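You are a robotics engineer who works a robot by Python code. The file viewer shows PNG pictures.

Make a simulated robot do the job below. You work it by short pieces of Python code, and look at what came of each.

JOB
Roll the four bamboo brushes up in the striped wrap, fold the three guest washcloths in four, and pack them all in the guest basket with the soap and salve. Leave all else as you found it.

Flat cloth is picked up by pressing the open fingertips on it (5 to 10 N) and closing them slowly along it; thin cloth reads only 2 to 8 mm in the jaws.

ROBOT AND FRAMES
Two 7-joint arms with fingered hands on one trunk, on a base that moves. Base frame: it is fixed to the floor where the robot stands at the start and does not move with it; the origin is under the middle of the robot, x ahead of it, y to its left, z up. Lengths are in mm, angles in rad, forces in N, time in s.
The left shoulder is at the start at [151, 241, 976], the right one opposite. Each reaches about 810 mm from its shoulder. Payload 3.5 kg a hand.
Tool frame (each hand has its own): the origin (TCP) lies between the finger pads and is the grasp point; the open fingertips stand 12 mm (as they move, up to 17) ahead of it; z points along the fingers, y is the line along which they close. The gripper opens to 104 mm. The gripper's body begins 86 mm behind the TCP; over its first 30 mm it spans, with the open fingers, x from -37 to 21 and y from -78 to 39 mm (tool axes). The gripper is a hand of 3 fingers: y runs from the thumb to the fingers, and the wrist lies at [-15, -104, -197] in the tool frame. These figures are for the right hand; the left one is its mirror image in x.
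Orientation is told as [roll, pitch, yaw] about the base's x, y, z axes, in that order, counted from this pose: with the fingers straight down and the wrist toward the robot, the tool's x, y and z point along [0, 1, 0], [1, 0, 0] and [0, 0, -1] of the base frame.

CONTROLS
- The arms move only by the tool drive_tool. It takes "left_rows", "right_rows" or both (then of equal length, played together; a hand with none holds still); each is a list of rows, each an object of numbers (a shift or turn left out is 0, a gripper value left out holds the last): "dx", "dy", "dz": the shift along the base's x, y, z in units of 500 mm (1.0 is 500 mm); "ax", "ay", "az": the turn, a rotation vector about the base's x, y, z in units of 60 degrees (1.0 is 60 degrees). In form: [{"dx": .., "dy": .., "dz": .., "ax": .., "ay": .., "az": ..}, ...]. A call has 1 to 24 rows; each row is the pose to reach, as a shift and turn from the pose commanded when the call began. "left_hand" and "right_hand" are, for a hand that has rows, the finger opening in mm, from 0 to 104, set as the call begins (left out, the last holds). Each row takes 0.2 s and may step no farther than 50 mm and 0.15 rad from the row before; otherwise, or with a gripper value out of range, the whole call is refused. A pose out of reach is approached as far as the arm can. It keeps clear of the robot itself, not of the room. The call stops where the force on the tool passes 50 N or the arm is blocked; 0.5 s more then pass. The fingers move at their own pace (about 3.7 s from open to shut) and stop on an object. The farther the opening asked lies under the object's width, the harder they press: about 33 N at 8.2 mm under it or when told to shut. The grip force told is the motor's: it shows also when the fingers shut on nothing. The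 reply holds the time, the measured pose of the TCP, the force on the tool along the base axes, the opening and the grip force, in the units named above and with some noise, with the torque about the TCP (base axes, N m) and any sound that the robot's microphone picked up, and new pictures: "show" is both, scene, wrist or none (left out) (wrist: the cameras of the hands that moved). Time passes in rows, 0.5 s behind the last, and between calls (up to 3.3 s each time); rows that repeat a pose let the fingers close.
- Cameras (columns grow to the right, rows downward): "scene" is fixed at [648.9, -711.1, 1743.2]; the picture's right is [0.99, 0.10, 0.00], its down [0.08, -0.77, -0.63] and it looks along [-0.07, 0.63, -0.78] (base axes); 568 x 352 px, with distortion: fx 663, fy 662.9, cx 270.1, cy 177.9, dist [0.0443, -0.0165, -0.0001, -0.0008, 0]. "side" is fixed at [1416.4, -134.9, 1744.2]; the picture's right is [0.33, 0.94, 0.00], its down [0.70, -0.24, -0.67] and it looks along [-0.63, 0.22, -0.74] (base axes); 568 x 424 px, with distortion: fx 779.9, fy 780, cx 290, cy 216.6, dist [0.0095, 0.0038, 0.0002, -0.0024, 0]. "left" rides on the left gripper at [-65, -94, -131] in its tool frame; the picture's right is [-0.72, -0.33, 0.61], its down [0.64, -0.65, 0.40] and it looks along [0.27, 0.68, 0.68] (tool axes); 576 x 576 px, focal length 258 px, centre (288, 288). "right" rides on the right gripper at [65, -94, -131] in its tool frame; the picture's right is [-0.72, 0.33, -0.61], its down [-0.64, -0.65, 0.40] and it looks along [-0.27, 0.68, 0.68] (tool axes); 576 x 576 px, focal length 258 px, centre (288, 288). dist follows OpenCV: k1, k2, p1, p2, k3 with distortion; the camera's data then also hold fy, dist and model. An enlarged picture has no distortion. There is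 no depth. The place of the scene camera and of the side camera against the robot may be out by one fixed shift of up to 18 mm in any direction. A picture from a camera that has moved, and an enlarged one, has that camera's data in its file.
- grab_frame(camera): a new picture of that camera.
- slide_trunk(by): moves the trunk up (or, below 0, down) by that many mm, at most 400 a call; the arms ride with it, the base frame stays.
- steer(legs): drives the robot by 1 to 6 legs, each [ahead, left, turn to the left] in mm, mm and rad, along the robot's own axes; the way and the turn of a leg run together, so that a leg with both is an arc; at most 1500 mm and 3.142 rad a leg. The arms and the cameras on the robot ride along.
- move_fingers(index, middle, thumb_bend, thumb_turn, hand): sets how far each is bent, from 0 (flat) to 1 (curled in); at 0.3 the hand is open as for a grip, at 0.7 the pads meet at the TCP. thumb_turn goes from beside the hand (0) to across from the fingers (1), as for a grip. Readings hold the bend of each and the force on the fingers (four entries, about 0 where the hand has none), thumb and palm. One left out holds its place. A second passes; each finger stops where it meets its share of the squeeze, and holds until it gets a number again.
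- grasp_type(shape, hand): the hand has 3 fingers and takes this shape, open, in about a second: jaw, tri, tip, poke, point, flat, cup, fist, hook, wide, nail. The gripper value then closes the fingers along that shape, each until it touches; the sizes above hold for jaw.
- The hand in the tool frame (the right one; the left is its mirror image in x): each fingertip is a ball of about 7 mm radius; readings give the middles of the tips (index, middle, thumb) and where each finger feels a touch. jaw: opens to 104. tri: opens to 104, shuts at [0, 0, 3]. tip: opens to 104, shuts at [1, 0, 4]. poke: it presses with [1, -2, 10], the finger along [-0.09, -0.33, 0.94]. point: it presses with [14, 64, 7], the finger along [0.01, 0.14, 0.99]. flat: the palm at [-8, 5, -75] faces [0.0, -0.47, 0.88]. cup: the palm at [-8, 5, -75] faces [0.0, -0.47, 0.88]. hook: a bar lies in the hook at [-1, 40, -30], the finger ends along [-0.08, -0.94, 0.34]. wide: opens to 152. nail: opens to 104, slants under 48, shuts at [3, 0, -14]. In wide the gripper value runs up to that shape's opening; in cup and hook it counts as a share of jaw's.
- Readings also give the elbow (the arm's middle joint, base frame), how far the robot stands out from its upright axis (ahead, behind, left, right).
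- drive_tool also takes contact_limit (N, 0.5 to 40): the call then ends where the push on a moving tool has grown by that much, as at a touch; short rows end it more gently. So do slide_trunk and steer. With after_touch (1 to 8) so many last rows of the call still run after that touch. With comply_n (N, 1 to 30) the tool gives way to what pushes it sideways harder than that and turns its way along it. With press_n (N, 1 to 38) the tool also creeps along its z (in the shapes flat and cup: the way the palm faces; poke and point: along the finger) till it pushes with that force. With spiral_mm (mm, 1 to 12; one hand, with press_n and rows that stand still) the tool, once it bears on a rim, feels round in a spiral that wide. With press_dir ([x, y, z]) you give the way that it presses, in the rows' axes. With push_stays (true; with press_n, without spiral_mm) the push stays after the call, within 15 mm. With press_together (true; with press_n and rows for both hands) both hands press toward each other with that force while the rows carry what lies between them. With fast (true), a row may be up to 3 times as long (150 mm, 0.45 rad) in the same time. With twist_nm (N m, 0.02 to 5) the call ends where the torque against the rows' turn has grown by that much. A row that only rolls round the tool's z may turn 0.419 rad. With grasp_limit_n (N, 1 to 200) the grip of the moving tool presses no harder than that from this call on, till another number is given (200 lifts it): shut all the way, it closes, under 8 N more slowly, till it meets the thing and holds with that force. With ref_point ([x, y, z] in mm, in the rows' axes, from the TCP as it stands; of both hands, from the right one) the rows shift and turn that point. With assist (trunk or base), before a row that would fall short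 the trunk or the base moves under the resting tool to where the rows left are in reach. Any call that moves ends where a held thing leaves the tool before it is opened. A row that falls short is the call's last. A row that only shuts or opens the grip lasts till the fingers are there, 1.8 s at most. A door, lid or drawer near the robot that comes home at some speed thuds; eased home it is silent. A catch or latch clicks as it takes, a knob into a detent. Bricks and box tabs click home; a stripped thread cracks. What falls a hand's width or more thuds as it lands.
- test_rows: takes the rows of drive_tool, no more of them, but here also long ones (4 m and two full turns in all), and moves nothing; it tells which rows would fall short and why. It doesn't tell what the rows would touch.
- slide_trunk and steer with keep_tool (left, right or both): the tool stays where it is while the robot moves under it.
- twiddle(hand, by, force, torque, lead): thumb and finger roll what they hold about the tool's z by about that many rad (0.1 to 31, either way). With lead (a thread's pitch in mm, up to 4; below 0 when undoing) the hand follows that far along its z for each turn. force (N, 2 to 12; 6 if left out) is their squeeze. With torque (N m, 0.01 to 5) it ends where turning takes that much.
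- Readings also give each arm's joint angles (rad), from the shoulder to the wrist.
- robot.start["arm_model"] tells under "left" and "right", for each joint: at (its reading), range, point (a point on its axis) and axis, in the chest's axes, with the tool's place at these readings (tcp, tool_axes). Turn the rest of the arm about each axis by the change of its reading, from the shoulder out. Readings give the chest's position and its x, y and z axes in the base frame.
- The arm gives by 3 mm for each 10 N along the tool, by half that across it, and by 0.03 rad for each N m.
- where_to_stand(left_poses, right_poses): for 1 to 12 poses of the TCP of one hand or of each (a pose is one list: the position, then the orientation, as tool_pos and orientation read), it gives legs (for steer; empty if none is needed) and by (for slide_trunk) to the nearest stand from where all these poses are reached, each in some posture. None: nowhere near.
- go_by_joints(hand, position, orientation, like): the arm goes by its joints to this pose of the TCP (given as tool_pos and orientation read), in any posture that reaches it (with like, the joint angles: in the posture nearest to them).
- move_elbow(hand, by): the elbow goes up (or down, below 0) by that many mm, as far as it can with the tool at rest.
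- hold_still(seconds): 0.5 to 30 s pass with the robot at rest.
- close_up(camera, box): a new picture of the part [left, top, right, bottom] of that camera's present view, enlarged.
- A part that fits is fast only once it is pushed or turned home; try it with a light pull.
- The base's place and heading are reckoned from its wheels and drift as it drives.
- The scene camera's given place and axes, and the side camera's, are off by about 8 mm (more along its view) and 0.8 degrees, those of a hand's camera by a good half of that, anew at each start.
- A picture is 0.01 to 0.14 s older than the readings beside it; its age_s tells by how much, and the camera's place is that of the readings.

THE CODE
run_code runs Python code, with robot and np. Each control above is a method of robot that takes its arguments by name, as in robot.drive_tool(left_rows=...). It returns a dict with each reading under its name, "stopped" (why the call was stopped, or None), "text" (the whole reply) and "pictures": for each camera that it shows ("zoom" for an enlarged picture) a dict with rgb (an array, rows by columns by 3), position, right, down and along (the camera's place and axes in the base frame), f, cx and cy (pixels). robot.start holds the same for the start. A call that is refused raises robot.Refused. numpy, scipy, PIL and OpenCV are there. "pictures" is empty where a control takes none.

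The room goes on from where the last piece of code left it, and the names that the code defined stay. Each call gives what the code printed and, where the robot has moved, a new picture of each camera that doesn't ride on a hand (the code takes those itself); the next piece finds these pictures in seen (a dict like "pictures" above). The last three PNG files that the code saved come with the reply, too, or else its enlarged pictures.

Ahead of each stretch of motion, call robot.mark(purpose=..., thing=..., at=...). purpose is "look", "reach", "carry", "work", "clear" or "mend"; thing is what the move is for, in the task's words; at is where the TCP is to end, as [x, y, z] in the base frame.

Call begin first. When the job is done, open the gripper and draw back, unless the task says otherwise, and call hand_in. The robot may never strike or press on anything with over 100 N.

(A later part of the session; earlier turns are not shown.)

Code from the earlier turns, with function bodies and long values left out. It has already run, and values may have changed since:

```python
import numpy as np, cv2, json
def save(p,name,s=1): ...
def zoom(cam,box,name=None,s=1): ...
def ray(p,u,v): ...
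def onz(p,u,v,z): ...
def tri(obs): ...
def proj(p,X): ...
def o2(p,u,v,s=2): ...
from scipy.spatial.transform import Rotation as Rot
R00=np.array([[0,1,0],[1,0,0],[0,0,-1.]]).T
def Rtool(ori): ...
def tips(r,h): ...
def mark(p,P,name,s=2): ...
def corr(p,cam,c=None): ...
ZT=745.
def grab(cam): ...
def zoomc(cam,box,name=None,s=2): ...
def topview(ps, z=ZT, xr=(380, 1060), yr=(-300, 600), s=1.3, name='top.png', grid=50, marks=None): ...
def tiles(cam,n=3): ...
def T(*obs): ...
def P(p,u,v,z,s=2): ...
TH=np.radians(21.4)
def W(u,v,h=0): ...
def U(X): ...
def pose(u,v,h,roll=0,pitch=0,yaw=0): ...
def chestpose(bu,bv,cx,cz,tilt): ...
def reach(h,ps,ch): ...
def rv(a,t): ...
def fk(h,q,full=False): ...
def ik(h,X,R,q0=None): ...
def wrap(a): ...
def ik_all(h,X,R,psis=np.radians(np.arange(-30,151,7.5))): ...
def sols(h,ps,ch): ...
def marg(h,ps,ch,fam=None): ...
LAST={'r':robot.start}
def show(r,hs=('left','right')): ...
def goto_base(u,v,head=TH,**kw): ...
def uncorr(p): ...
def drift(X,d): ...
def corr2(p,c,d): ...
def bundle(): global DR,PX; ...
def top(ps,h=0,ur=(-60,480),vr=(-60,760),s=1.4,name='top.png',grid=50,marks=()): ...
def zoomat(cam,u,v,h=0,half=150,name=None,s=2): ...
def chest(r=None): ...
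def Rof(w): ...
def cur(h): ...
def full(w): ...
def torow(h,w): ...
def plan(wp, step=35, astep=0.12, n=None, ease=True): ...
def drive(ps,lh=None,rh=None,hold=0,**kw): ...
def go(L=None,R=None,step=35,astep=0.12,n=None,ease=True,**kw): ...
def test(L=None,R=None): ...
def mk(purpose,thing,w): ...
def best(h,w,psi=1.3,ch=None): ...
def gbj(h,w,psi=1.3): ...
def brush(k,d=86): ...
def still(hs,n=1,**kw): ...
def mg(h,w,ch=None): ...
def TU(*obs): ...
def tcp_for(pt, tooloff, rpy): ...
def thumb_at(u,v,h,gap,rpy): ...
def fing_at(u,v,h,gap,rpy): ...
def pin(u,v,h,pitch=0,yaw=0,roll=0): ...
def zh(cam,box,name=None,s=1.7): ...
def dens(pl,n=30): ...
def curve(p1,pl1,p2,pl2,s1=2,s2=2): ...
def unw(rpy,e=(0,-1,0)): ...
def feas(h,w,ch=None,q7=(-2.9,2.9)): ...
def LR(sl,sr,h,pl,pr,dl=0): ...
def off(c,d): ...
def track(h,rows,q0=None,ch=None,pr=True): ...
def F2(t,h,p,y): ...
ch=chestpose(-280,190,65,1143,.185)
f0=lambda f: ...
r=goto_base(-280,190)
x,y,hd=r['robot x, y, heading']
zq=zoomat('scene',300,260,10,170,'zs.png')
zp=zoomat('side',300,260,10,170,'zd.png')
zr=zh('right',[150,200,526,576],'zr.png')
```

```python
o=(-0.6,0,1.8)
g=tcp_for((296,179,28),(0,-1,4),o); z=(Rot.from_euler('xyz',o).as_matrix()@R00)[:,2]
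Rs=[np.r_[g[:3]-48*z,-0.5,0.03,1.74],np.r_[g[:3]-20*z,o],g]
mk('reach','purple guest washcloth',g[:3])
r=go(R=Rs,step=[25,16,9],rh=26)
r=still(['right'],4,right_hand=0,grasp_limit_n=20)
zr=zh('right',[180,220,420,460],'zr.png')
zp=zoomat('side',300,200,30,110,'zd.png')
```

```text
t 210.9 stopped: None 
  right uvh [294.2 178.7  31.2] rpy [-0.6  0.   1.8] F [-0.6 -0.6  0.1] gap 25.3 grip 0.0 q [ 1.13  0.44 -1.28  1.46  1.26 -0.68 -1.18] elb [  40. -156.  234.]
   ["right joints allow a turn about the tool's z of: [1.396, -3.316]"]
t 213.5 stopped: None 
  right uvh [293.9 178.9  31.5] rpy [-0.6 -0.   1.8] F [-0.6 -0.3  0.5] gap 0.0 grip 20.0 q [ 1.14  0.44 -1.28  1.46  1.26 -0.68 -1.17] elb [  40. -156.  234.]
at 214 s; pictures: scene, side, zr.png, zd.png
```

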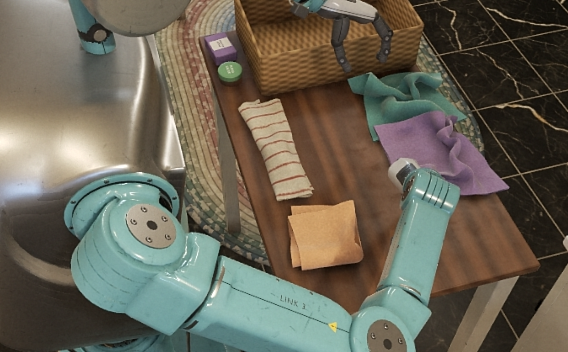

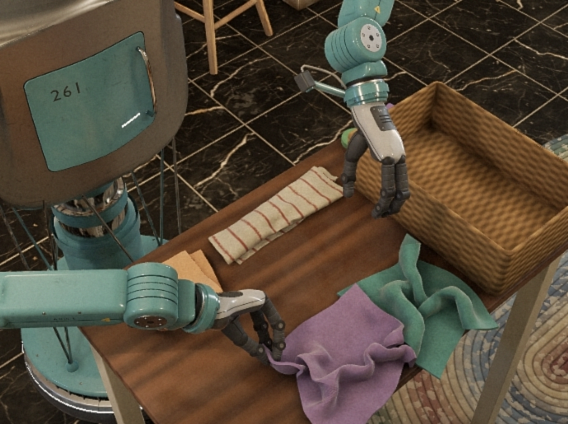

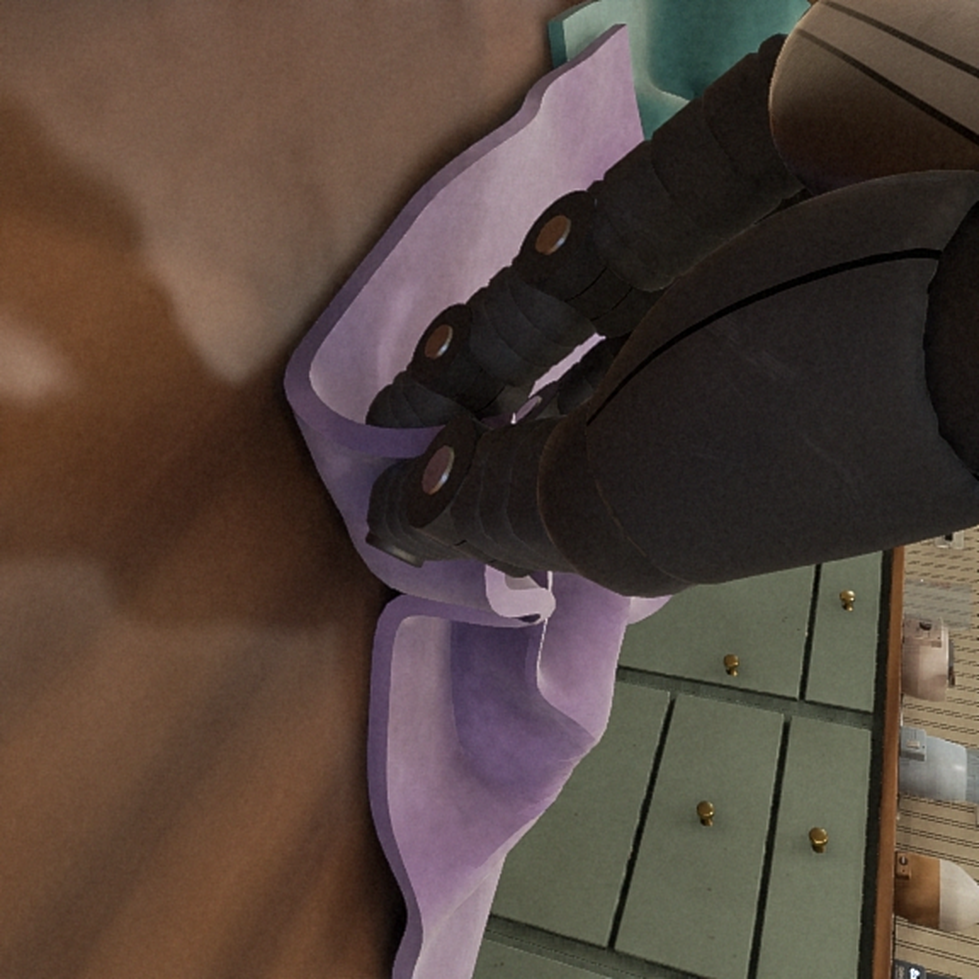

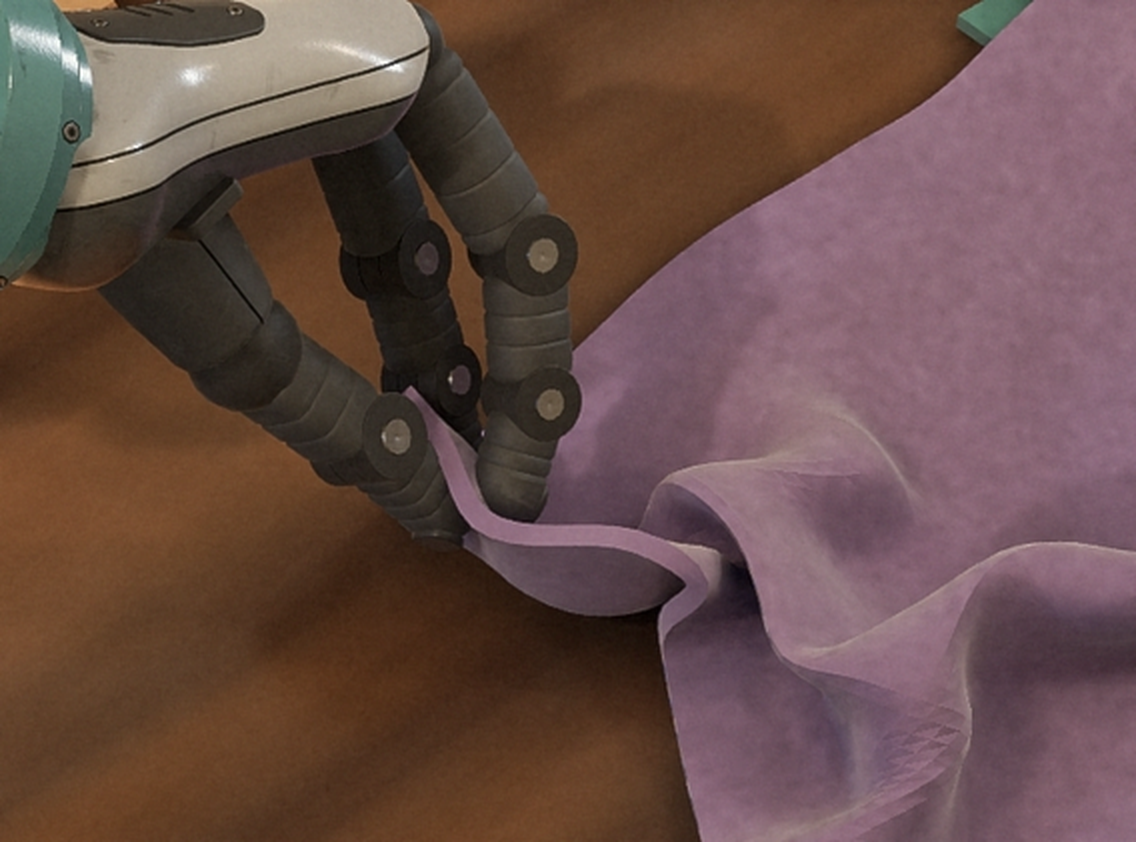

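```python
Rs=[(286,172,80,-0.3,0,1.35),(264,162,140,0.1,-0.05,0.75),(240,150,192,0.4,-0.1,0.1)]
Ls=[(235,395,150,-0.42,-0.2,-0.05),(220,385,120,-0.46,-0.3,-0.12),(205,370,90,-0.5,-0.4,-0.2)]
ps=plan({'left':Ls,'right':Rs},26,0.13); o=track('right',ps['right'],pr=False); print(len(o),max(x[2] for x in o),[float(x[3][5]) for x in o])
mk('work','purple guest washcloth',Rs[-1][:3])
r=drive(ps,lh=40)
zl=zh('left',[220,130,540,450],'zl.png')
zq=zoomat('scene',300,230,60,190,'zs.png')
zp=zoomat('side',300,230,60,190,'zd.png')
```

```text
17 0.16 [-0.77, -0.82, -0.87, -0.93, -0.99, -1.03, -1.07, -1.1, -1.11, -1.12, -1.13, -1.15, -1.16, -1.19, -1.22, -1.26, -1.3]
t 218.1 stopped: None 
  left uvh [204.4 369.3  90.8] rpy [-0.5 -0.4 -0.2] F [-1.4  2.8 -0.4] gap 40.3 grip 0.0 q [ 1.26  1.24 -1.72  2.12 -0.41 -0.35  2.14] elb [-84. 704. 330.]
  right uvh [239.7 150.5 192.1] rpy [ 0.4  -0.1   0.11] F [ 0.3 -0.1 -1.4] gap 0.0 grip 19.9 q [ 1.06  0.51 -0.89  2.09  0.63 -1.4   1.16] elb [  25. -181.  232.]
   ["left joints allow a turn about the tool's z of: [0.175, -2.443]", "right joints allow a turn about the tool's z of: [1.92, -3.84]"]
at 218 s; pictures: scene, side, zl.png, zs.png, zd.png
```

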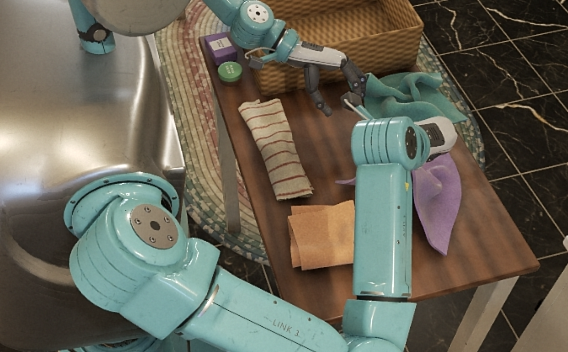

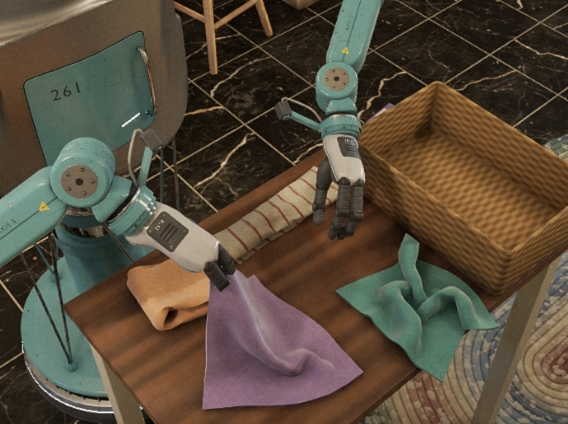

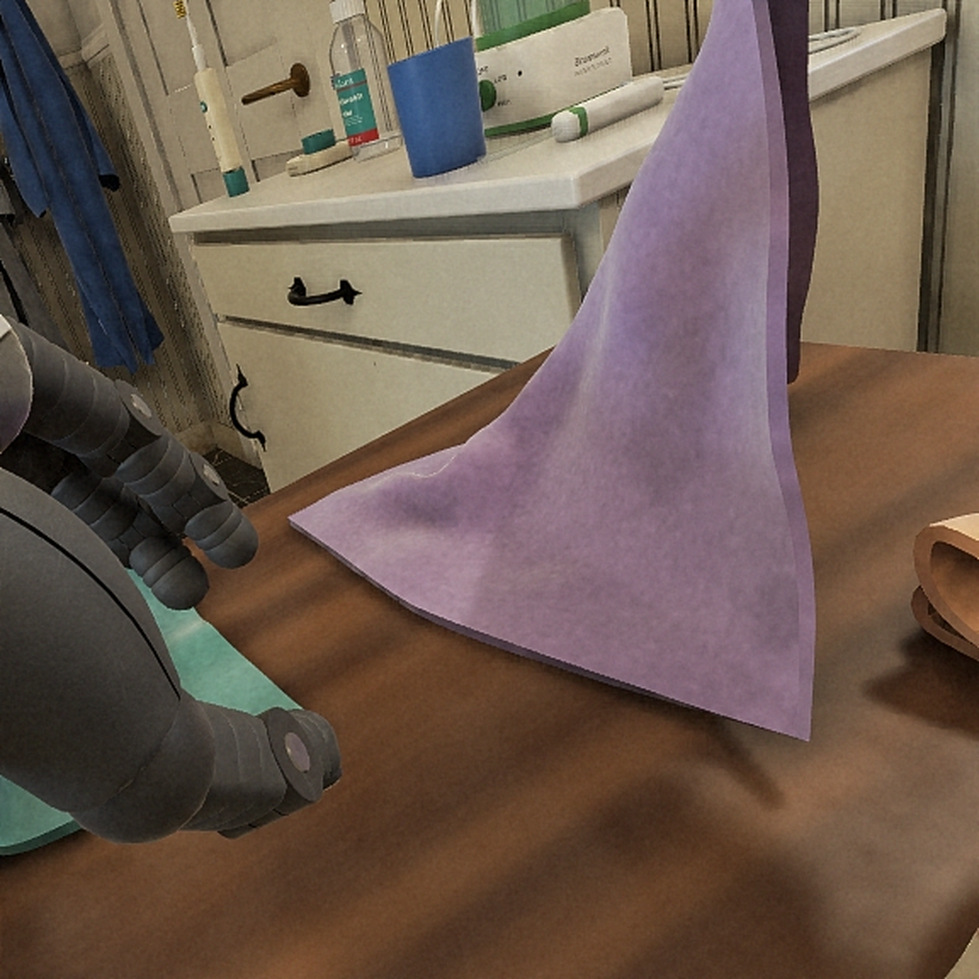

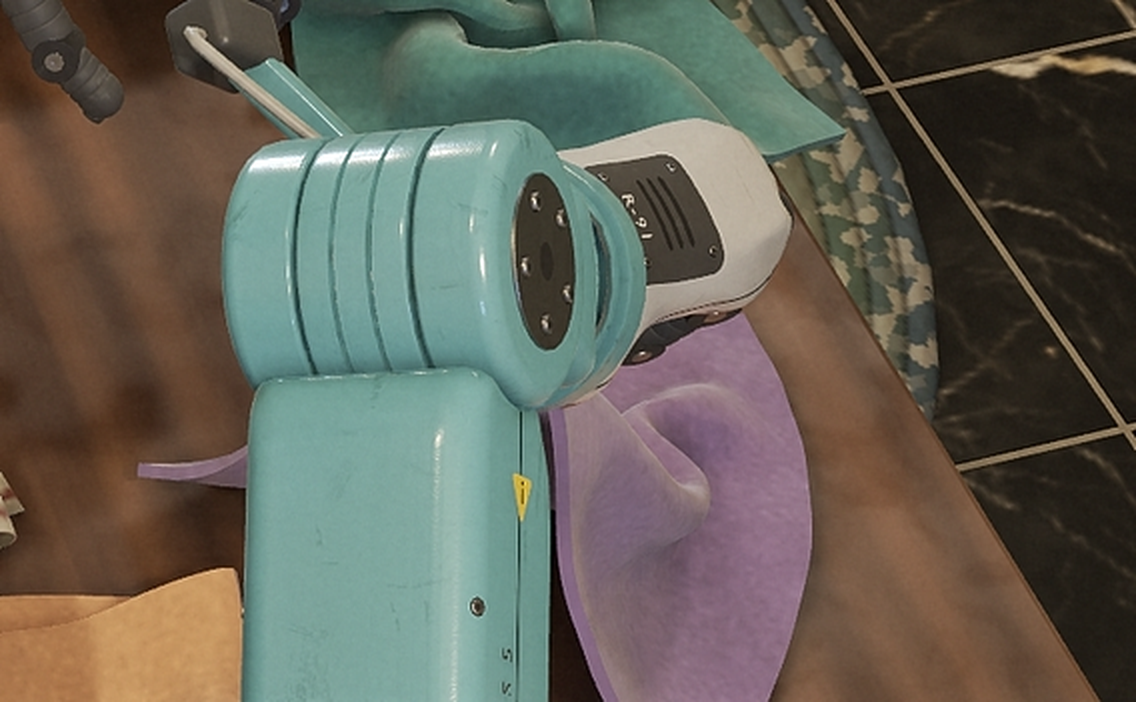

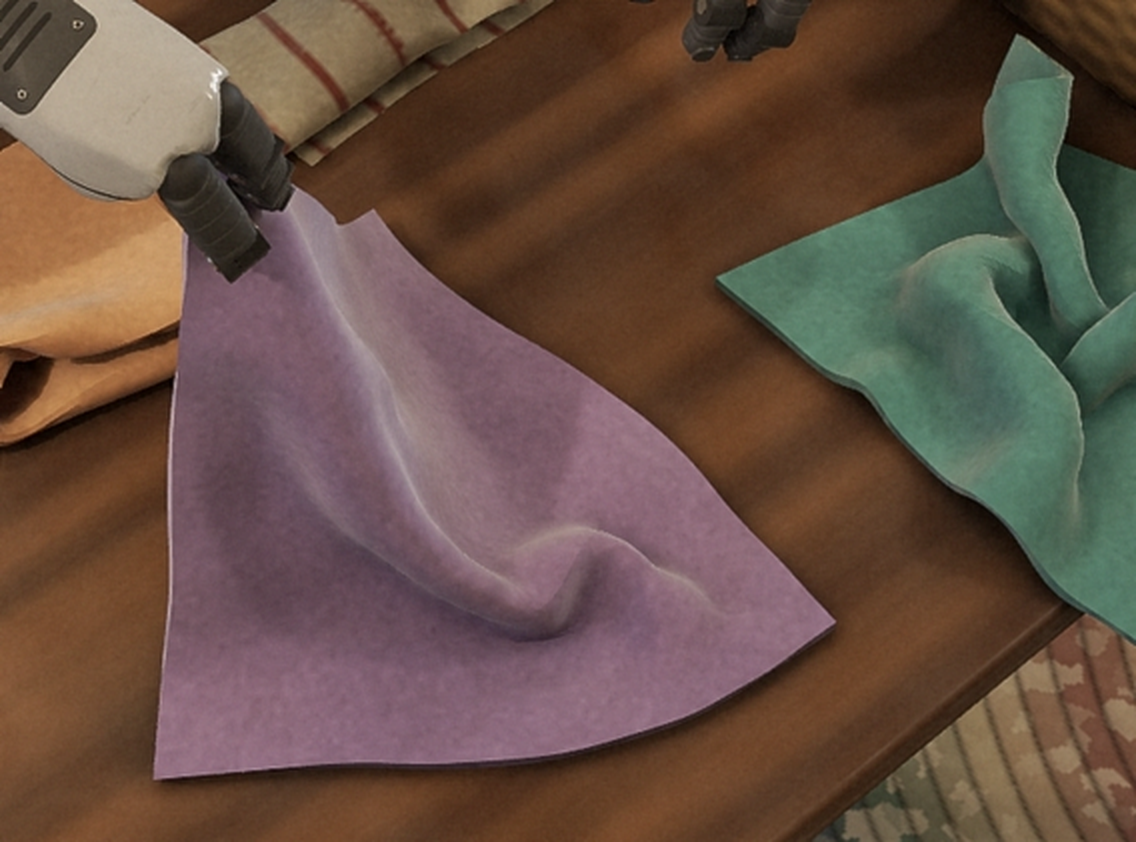

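```python
zl=zh('left',[220,130,540,450],'zl.png')
zr=zh('right',[130,230,430,530],'zr.png')
zq=zoomat('scene',300,230,60,190)
zp=zoomat('side',300,230,60,190,'zd.png')
print('P1',TU((zl,802,740,1.7),(zq,139,470,2),(zp,374,210,2)))
print('left edge',curve(zp,[(374,210),(395,240),(440,283),(500,325),(570,367),(640,415)],zl,[(796,735),(720,712),(620,680),(520,648),(420,610),(340,560),(290,520)],2,1.7))
print('P4',TU((zl,290,520,1.7),(zp,835,622,2)),'P3',U(P(zp,156,777,ZT+4,2)))
```

```text
P1 (array([158.2, 256.7,  14.4]), [0.5, 1.1, 1.1])
left edge [[159.  257.3  16.1   1.5]
 [171.2 256.4  11.    0. ]
 [194.6 258.5   6.4   0.3]
 [222.7 264.2   4.5   0.3]
 [253.1 271.7   4.    0.2]
 [284.8 277.1   3.5   0.3]]
P4 (array([391.6, 271.9,   3.5]), [0.6, 0.6]) P3 [288.42  60.17   4.  ]
at 218 s; pictures: zl.png, zr.png, zd.png
```

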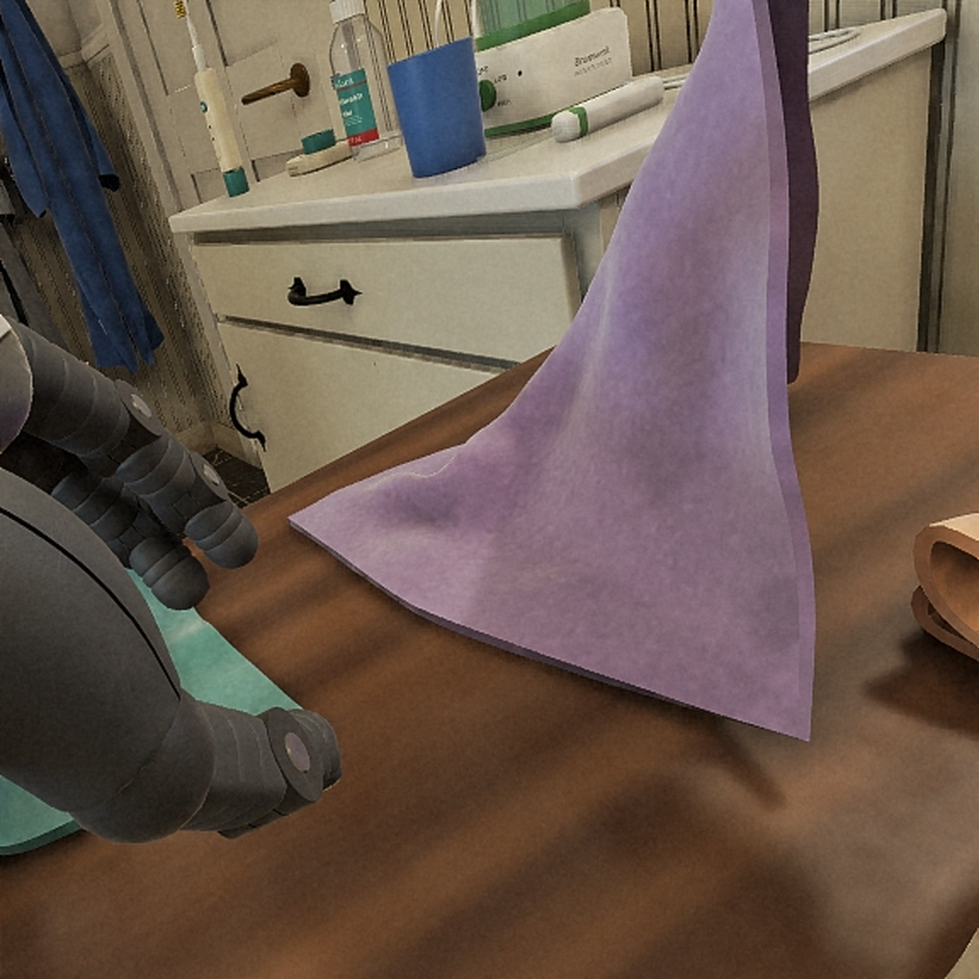

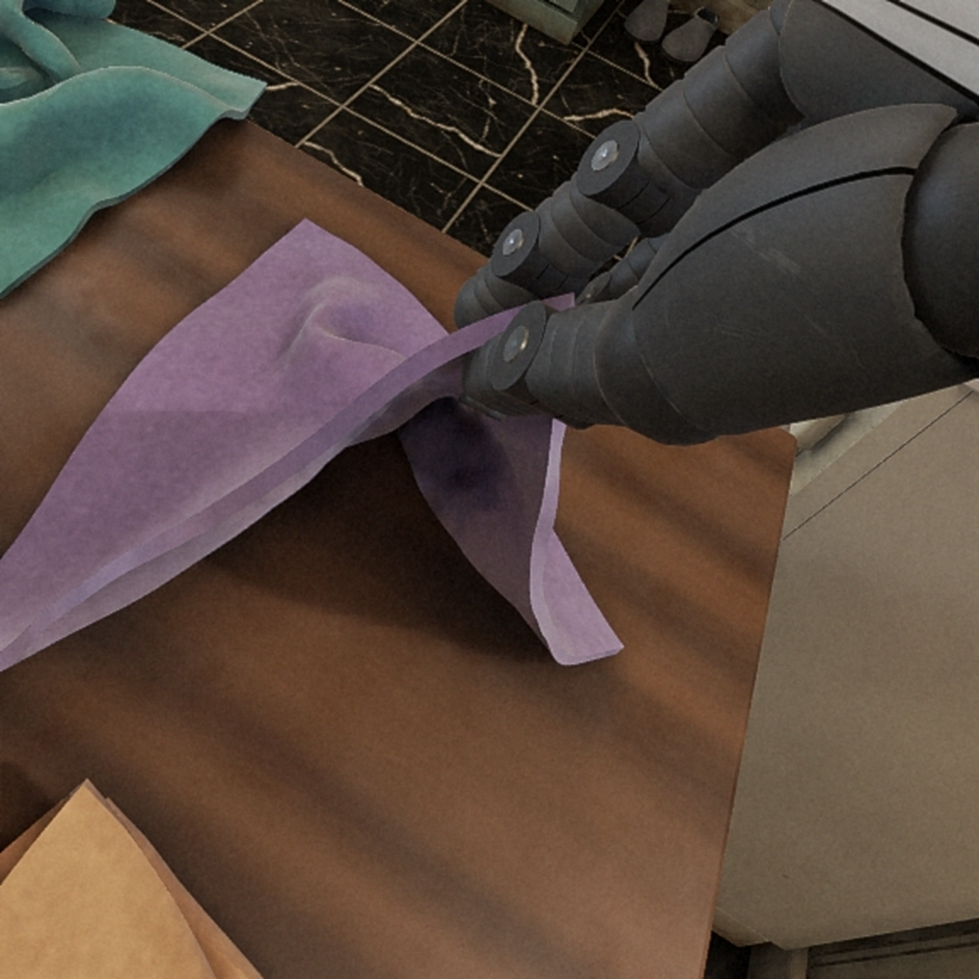

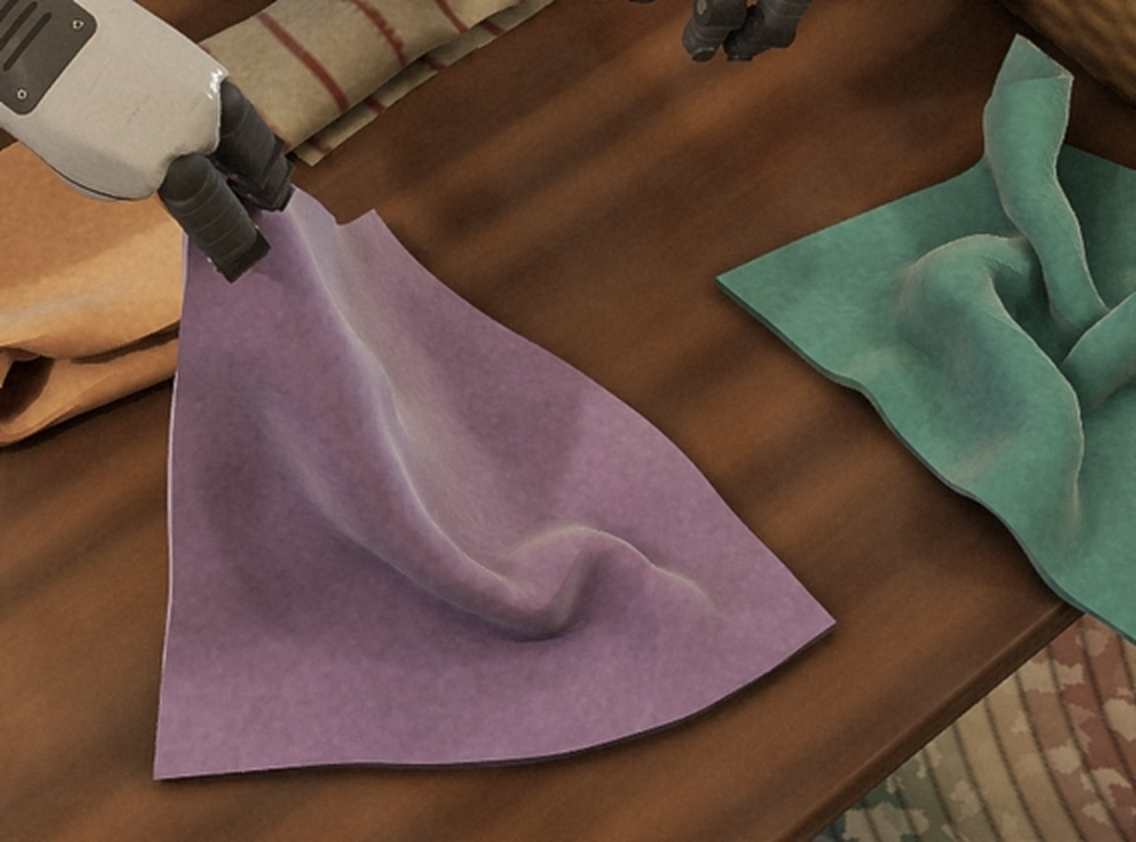

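```python
for pos in [(190,250,60),(220,260,60)]:
  for roll in (-0.9,-1.2):
    for pitch in (0,-0.3):
      print(pos,roll,pitch,[(y,f0(feas('left',pos+(roll,pitch,y)))) for y in (0.4,0.7,1.0,1.3)])
for o in [(0,0,-0.4),(-0.2,0,-0.5),(0,0.2,-0.6)]: print(o,f0(feas('right',(255,165,245)+o)))
print('near edge',curve(zl,[(802,740),(806,680),(806,600),(797,530),(783,460),(778,380),(778,280),(777,180),(770,90),(760,10)],zr,[(0,655),(60,610),(120,565),(200,515),(280,465),(340,420),(400,378),(470,338),(570,300)],1.7,1.7))
```

```text
(190, 250, 60) -0.9 0 [(0.4, (0.35, 0, -0.92, 0.93)), (0.7, (0.34, 0, -0.95, 1.5)), (1.0, (0.43, 7, -1.28, 2.01)), (1.3, (0.36, 7, -1.57, 2.25))]
(190, 250, 60) -0.9 -0.3 [(0.4, (0.4, 0, -0.54, 0.87)), (0.7, (0.43, 0, -0.74, 1.69)), (1.0, (0.55, 22, -1.43, 2.16)), (1.3, (0.34, 15, -1.67, 2.24))]
(190, 250, 60) -1.2 0 [(0.4, (0.47, 7, -0.51, 0.91)), (0.7, (0.44, 0, -0.5, 1.78)), (1.0, (0.52, 7, -0.97, 2.45)), (1.3, (0.37, 7, -1.36, 2.64))]
(190, 250, 60) -1.2 -0.3 [(0.4, (0.56, 15, -0.14, 0.88)), (0.7, (0.55, 7, -0.43, 2.35)), (1.0, (0.48, 7, -0.94, 2.52)), (1.3, (0.41, 15, -1.47, 2.59))]
(220, 260, 60) -0.9 0 [(0.4, (0.43, 7, -0.91, 1.01)), (0.7, (0.41, 7, -0.98, 1.55)), (1.0, (0.48, 15, -1.3, 2.04)), (1.3, (0.41, 15, -1.6, 2.28))]
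(220, 260, 60) -0.9 -0.3 [(0.4, (0.47, 7, -0.55, 0.97)), (0.7, (0.48, 7, -0.78, 1.71)), (1.0, (0.58, 22, -1.35, 2.14)), (1.3, (0.37, 15, -1.59, 2.23))]
(220, 260, 60) -1.2 0 [(0.4, (0.55, 15, -0.49, 1.03)), (0.7, (0.5, 7, -0.54, 1.83)), (1.0, (0.54, 15, -0.99, 2.46)), (1.3, (0.4, 7, -1.29, 2.61))]
(220, 260, 60) -1.2 -0.3 [(0.4, (0.64, 22, -0.14, 1.23)), (0.7, (0.61, 15, -0.46, 2.35)), (1.0, (0.5, 7, -0.86, 2.49)), (1.3, (0.42, 15, -1.38, 2.59))]
(0, 0, -0.4) (0.53, 128, -1.43, 1.94)
(-0.2, 0, -0.5) (0.36, 128, -1.65, 1.82)
(0, 0.2, -0.6) (0.51, 128, -1.43, 1.92)
near edge [[177.  242.1  -4.   16. ]
 [176.1 237.7  13.7  11.6]
 [175.6 232.5  35.7   5.1]
 [177.5 227.9  53.    0.1]
 [185.5 220.6  67.9   0.2]
 [191.2 213.   86.4   0.1]
 [196.9 203.2 109.4   0.1]
 [204.1 191.9 131.7   0.1]
 [212.1 181.4 152.    0.1]
 [219.4 173.3 170.7   0.1]]
at 218 s; pictures: none, as the robot has not moved
```

```python
def allsol(h,w,ch=None,st=2):
    w=full(w); ps=[float(a) for a in W(*w[:3])]+[float(a) for a in Rot.from_matrix(Rof(w)@R00.T).as_euler('xyz')]
    ss=[s for s in sols(h,ps,ch or chest()) if s[1][1]<1.5 and s[1][5]<0]
    for s in ss[::st]: print(round(np.degrees(s[0])),round(s[2],2),s[1].round(2),U(s[3]).round(0))
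allsol('left',(190,250,65,-1.1,0,0.8))
print(); allsol('left',(190,250,65,-1.1,0,0.4))
```

```text
-30 0.05 [-0.27 -0.35 -0.24  2.12 -0.33 -0.51  1.18] [-293.  320.  129.]
-15 0.26 [-0.2  -0.14 -0.37  2.12 -0.55 -0.61  1.58] [-281.  377.  108.]
0 0.4 [-0.11  0.06 -0.51  2.12 -0.68 -0.75  1.88] [-257.  434.   98.]
15 0.4 [ 0.02  0.24 -0.67  2.12 -0.73 -0.9   2.13] [-222.  485.   97.]
30 0.4 [ 0.18  0.4  -0.86  2.12 -0.73 -1.06  2.34] [-178.  527.  108.]
45 0.4 [ 0.38  0.53 -1.1   2.12 -0.7  -1.22  2.53] [-128.  558.  128.]
60 0.28 [ 0.62  0.6  -1.37  2.12 -0.64 -1.36  2.73] [-75. 575. 156.]
75 0.08 [ 0.89  0.61 -1.67  2.12 -0.55 -1.49  2.92] [-24. 577. 192.]
112 0.18 [ 1.46  0.38 -2.31  2.12 -0.23 -1.73 -2.82] [ 76. 520. 292.]
128 0.07 [ 1.62  0.22 -2.5   2.12 -0.08 -1.76 -2.58] [ 98. 476. 330.]

-22 0.09 [-0.12 -0.31  0.02  2.11  0.54 -0.86  0.38] [-253.  338.  111.]
-7 0.31 [-0.11 -0.09 -0.12  2.11  0.45 -0.74  0.67] [-253.  398.   98.]
7 0.4 [-0.07  0.12 -0.26  2.11  0.31 -0.65  1.01] [-241.  459.   96.]
22 0.4 [ 0.01  0.33 -0.42  2.11  0.1  -0.61  1.4 ] [-218.  516.  105.]
38 0.4 [ 0.13  0.52 -0.62  2.11 -0.12 -0.61  1.82] [-185.  565.  123.]
53 0.4 [ 0.31  0.68 -0.86  2.11 -0.32 -0.66  2.21] [-144.  602.  151.]
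68 0.4 [ 0.56  0.8  -1.18  2.11 -0.46 -0.75  2.54] [-98. 626. 185.]
82 0.18 [ 0.88  0.84 -1.55  2.11 -0.54 -0.87  2.83] [-51. 635. 224.]
112 0.02 [ 1.46  0.7  -2.25  2.11 -0.57 -1.12 -2.98] [ 37. 604. 305.]
128 0.06 [ 1.64  0.54 -2.51  2.11 -0.54 -1.24 -2.77] [ 70. 567. 341.]
at 218 s; pictures: none, as the robot has not moved
```

```python
Rs=[(246,156,220,0.25,-0.05,-0.12),(254,162,243,0.05,0,-0.4)]
Ls=[(175,355,92,-0.8,-0.1,0.15),(140,335,88,-1.1,0,0.6)]
ps=plan({'left':Ls,'right':Rs},22,0.12); o=track('left',ps['left'],pr=False); print(len(o),max(x[2] for x in o),[float(x[3][5]) for x in o],o[-1])
mk('reach','purple guest washcloth',Ls[-1][:3])
r=drive(ps,lh=36)
zl=zh('left',[220,130,540,450],'zl.png')
zr=zh('right',[130,230,430,530],'zr.png')
zp=zoomat('side',250,230,80,190,'zd.png')
```

```text
10 0.24 [-0.35, -0.38, -0.42, -0.46, -0.53, -0.62, -0.74, -0.88, -1.02, -1.09] (90, np.float64(0.05), np.float64(0.24), array([ 0.76,  1.1 , -1.58,  2.37, -0.7 , -1.09,  2.95]))
t 220.7 stopped: None 
  left uvh [139.8 334.8  88.1] rpy [-1.1   0.01  0.6 ] F [-1.9  4.6 -1.4] gap 36.5 grip 0.1 q [ 0.81  1.1  -1.64  2.38 -0.7  -1.1   2.97] elb [-100.  685.  261.]
  right uvh [254.1 161.7 243. ] rpy [ 0.04 -0.   -0.4 ] F [ 0.1 -0.2 -0.6] gap 0.0 grip 20.0 q [ 1.58  0.18 -1.22  1.74  0.74 -2.01  1.65] elb [102. -80. 350.]
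   ["left joints allow a turn about the tool's z of: [2.967, -1.92]", "right joints allow a turn about the tool's z of: [1.745, -3.142]"]
at 221 s; pictures: scene, side, zl.png, zr.png, zd.png
```

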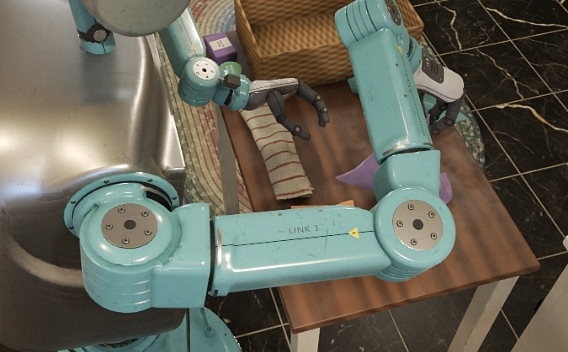

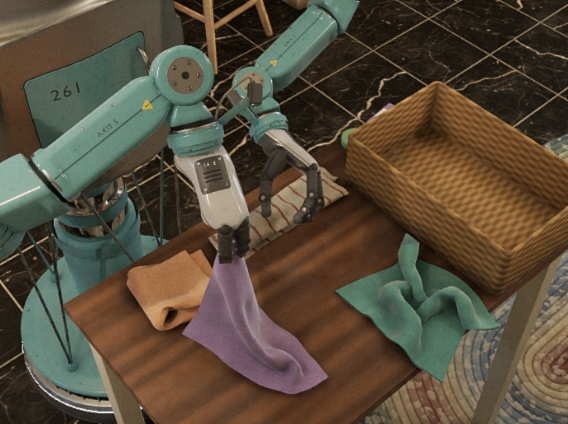

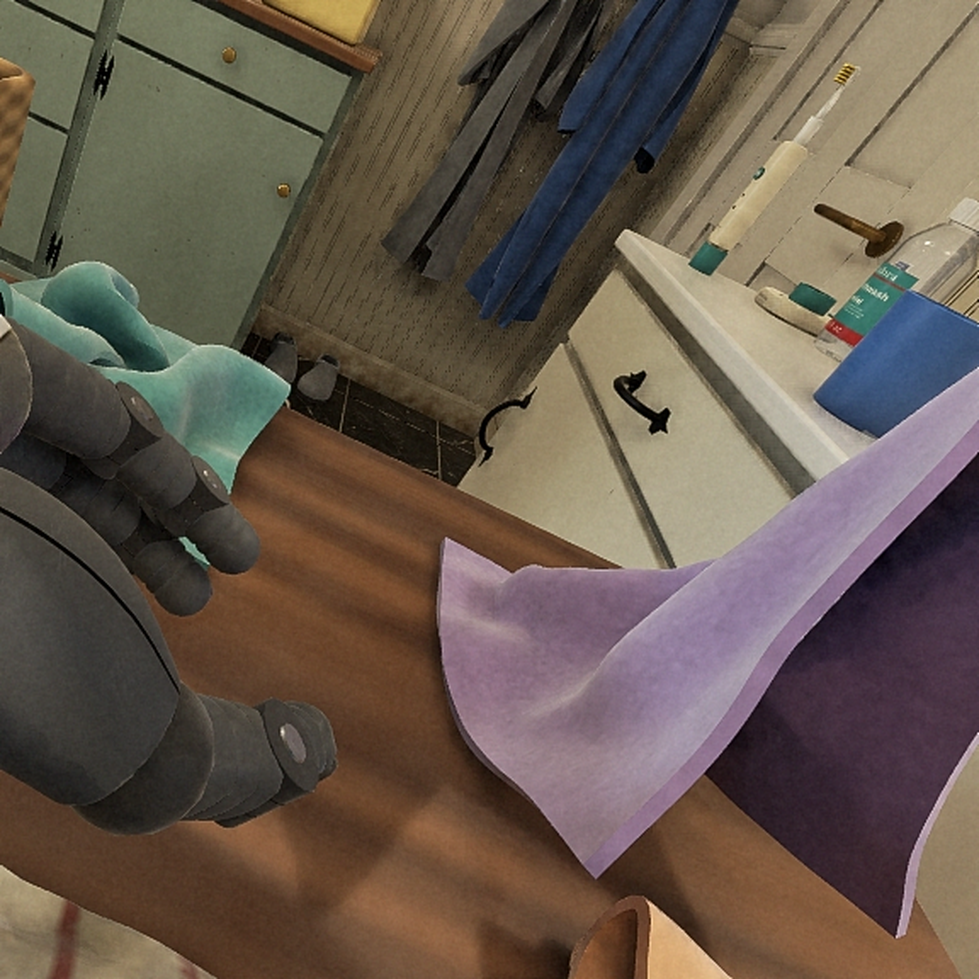

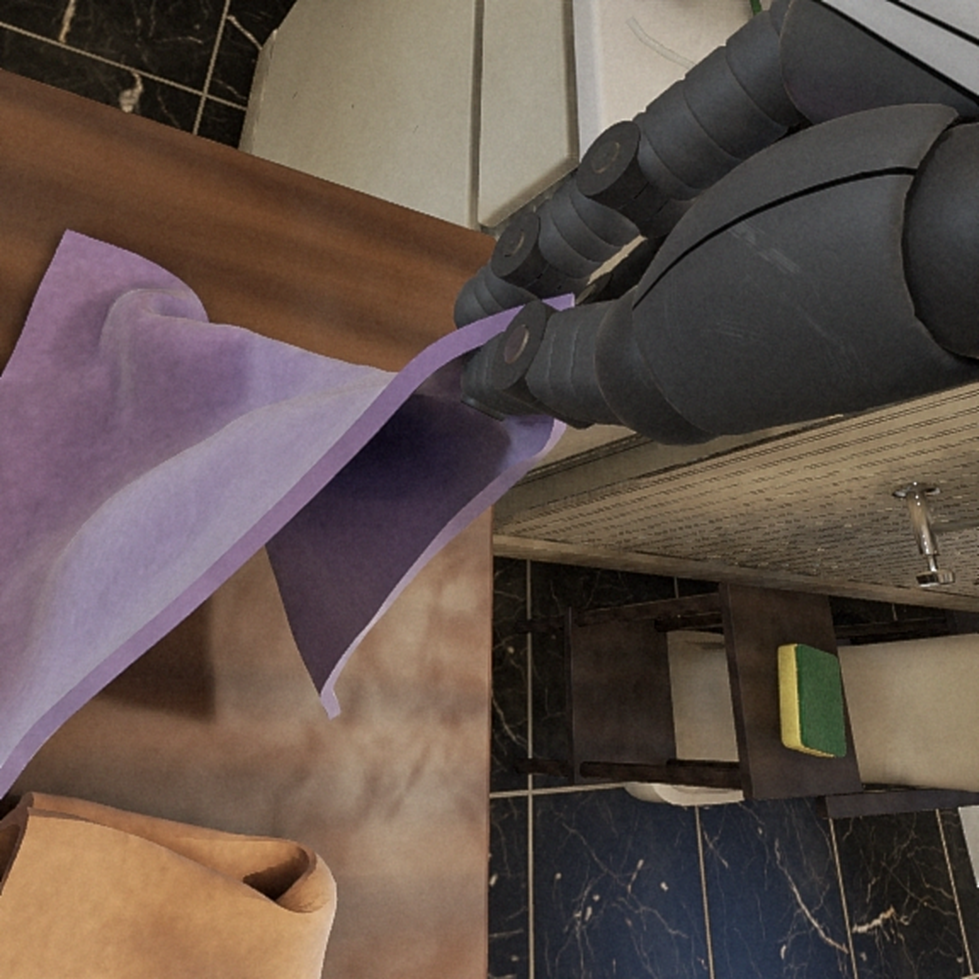

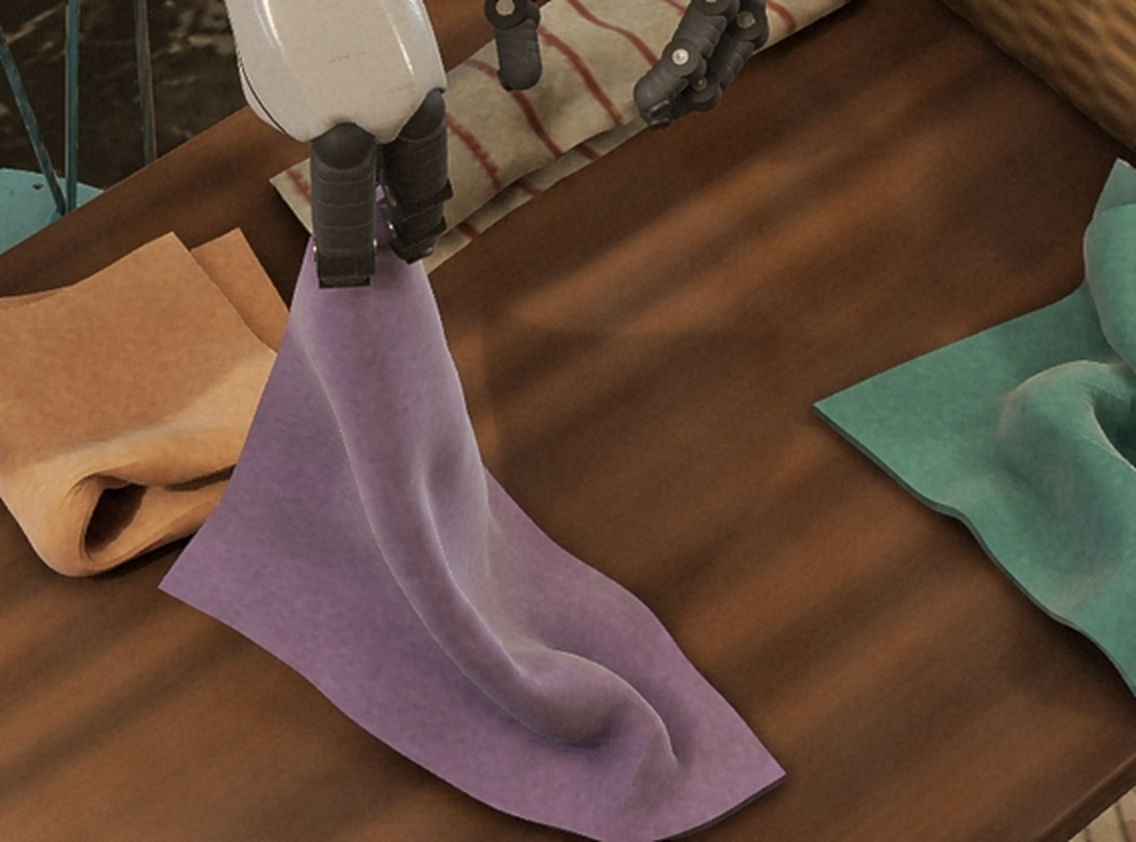

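```python
zl=zh('left',[220,130,540,450])
zl2=zh('left',[340,300,500,460],'zl.png')
zr=zh('right',[70,330,270,530],'zr.png')
zq=zoomat('scene',190,230,50,80,'zs.png')
```

```text
at 221 s; pictures: zl.png, zr.png, zs.png
```

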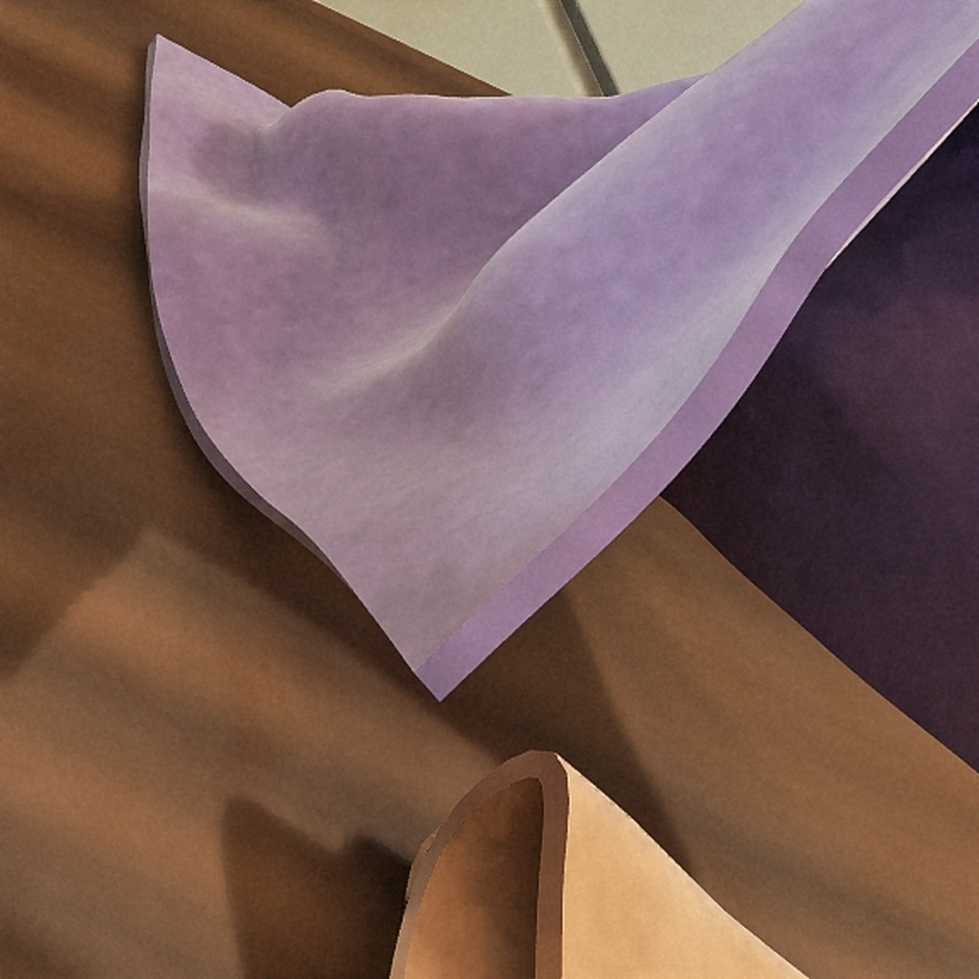

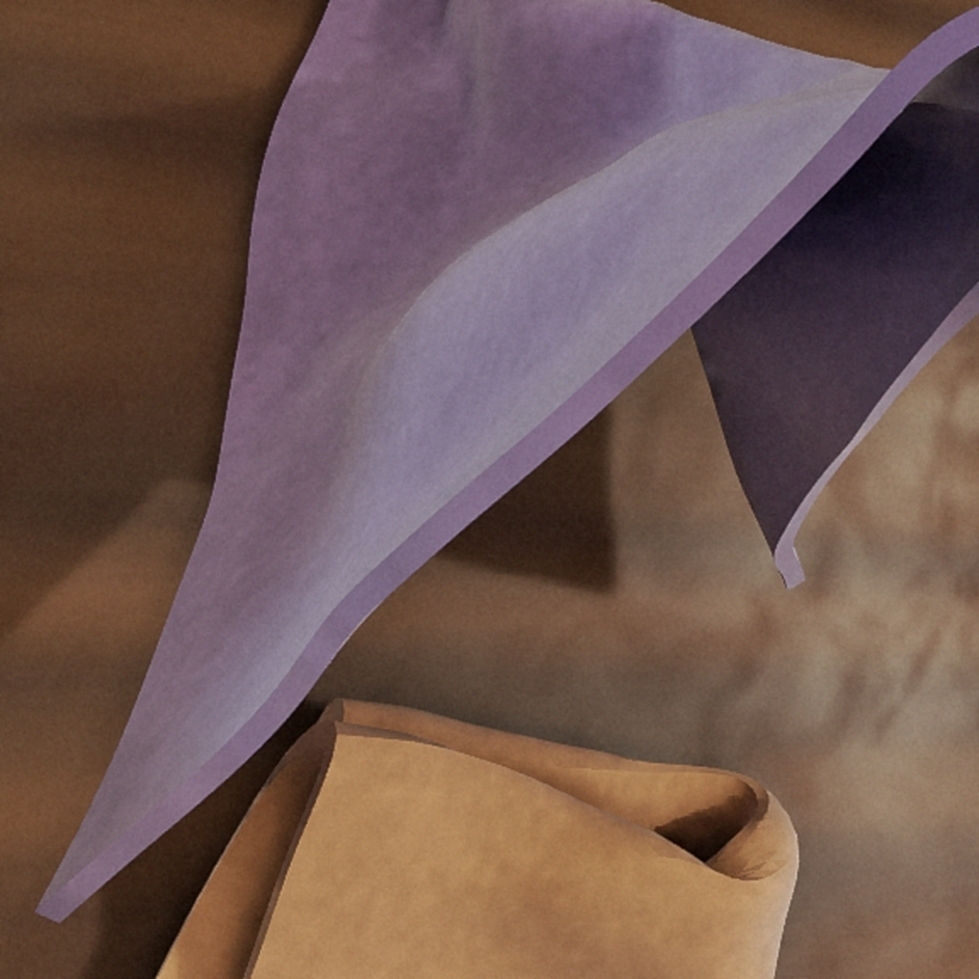

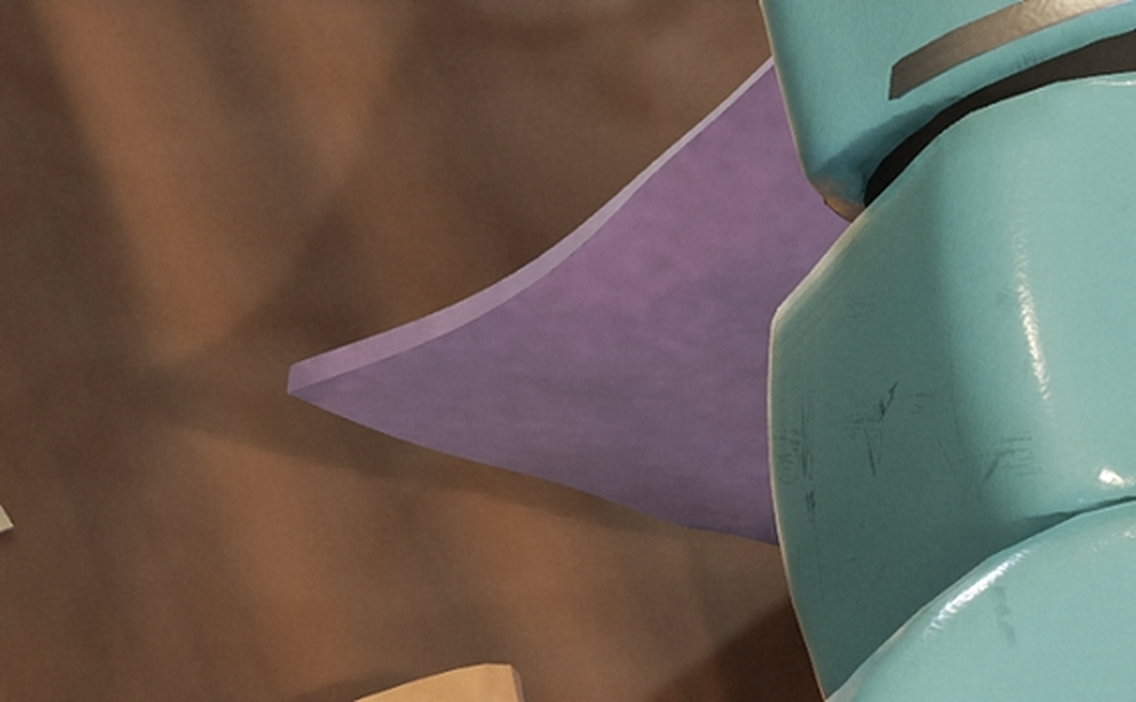

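```python
P1,e=TU((zl2,427,685,1.7),(zr,48,916,1.7),(zq,290,378,2)); print(P1,e)
ne=curve(zl2,[(427,685),(520,600),(600,522),(680,445),(750,345)],zq,[(290,378),(370,350),(450,318),(520,282),(600,222),(680,145),(770,62)],1.7,2); print(ne)
ne2=curve(zl2,[(427,685),(520,600),(600,522),(680,445),(750,345)],zr,[(48,916),(130,845),(220,772),(290,690),(350,610),(440,535),(560,430)],1.7,1.7); print(ne2)
le=curve(zl2,[(414,672),(380,625),(345,578),(300,530),(230,470)],zr,[(37,912),(80,830),(130,715),(180,590),(213,490),(230,380),(250,250)],1.7,1.7); print(le)
le2=curve(zq,[(290,394),(400,438),(500,468),(600,497),(700,528)],zr,[(58,923),(95,835),(140,720),(186,590),(216,490),(232,380),(250,250)],2,1.7); print(le2)
```

```text
[146.8 231.7  61. ] [1.0, 1.9, 1.6]
[[148.4 230.3  60.6   0.1]
 [157.1 223.6  72.    0.1]
 [165.1 218.1  82.5   0. ]
 [172.2 213.2  93.5   0.2]
 [180.8 210.4 106.    0.1]]
[[148.9 229.9  60.2   0. ]
 [157.3 223.5  71.9   0. ]
 [162.3 220.6  84.7   0. ]
 [206.2 182.8  70.1   0. ]
 [205.3 188.4  91.7   1.1]]
[[146.6 234.9  63.7   0.5]
 [159.1 231.9  55.9   0.1]
 [172.1 230.   48.2   0.1]
 [189.  227.8  36.9   0.1]
 [213.8 227.2  19.4   0. ]]
[[147.8 230.8  56.    0.1]
 [163.9 228.3  43.6   0. ]
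 [178.9 226.7  33.5   0.1]
 [194.6 225.5  22.7   0.1]
 [211.  225.4   9.8   0.1]]
at 221 s; pictures: none, as the robot has not moved
```

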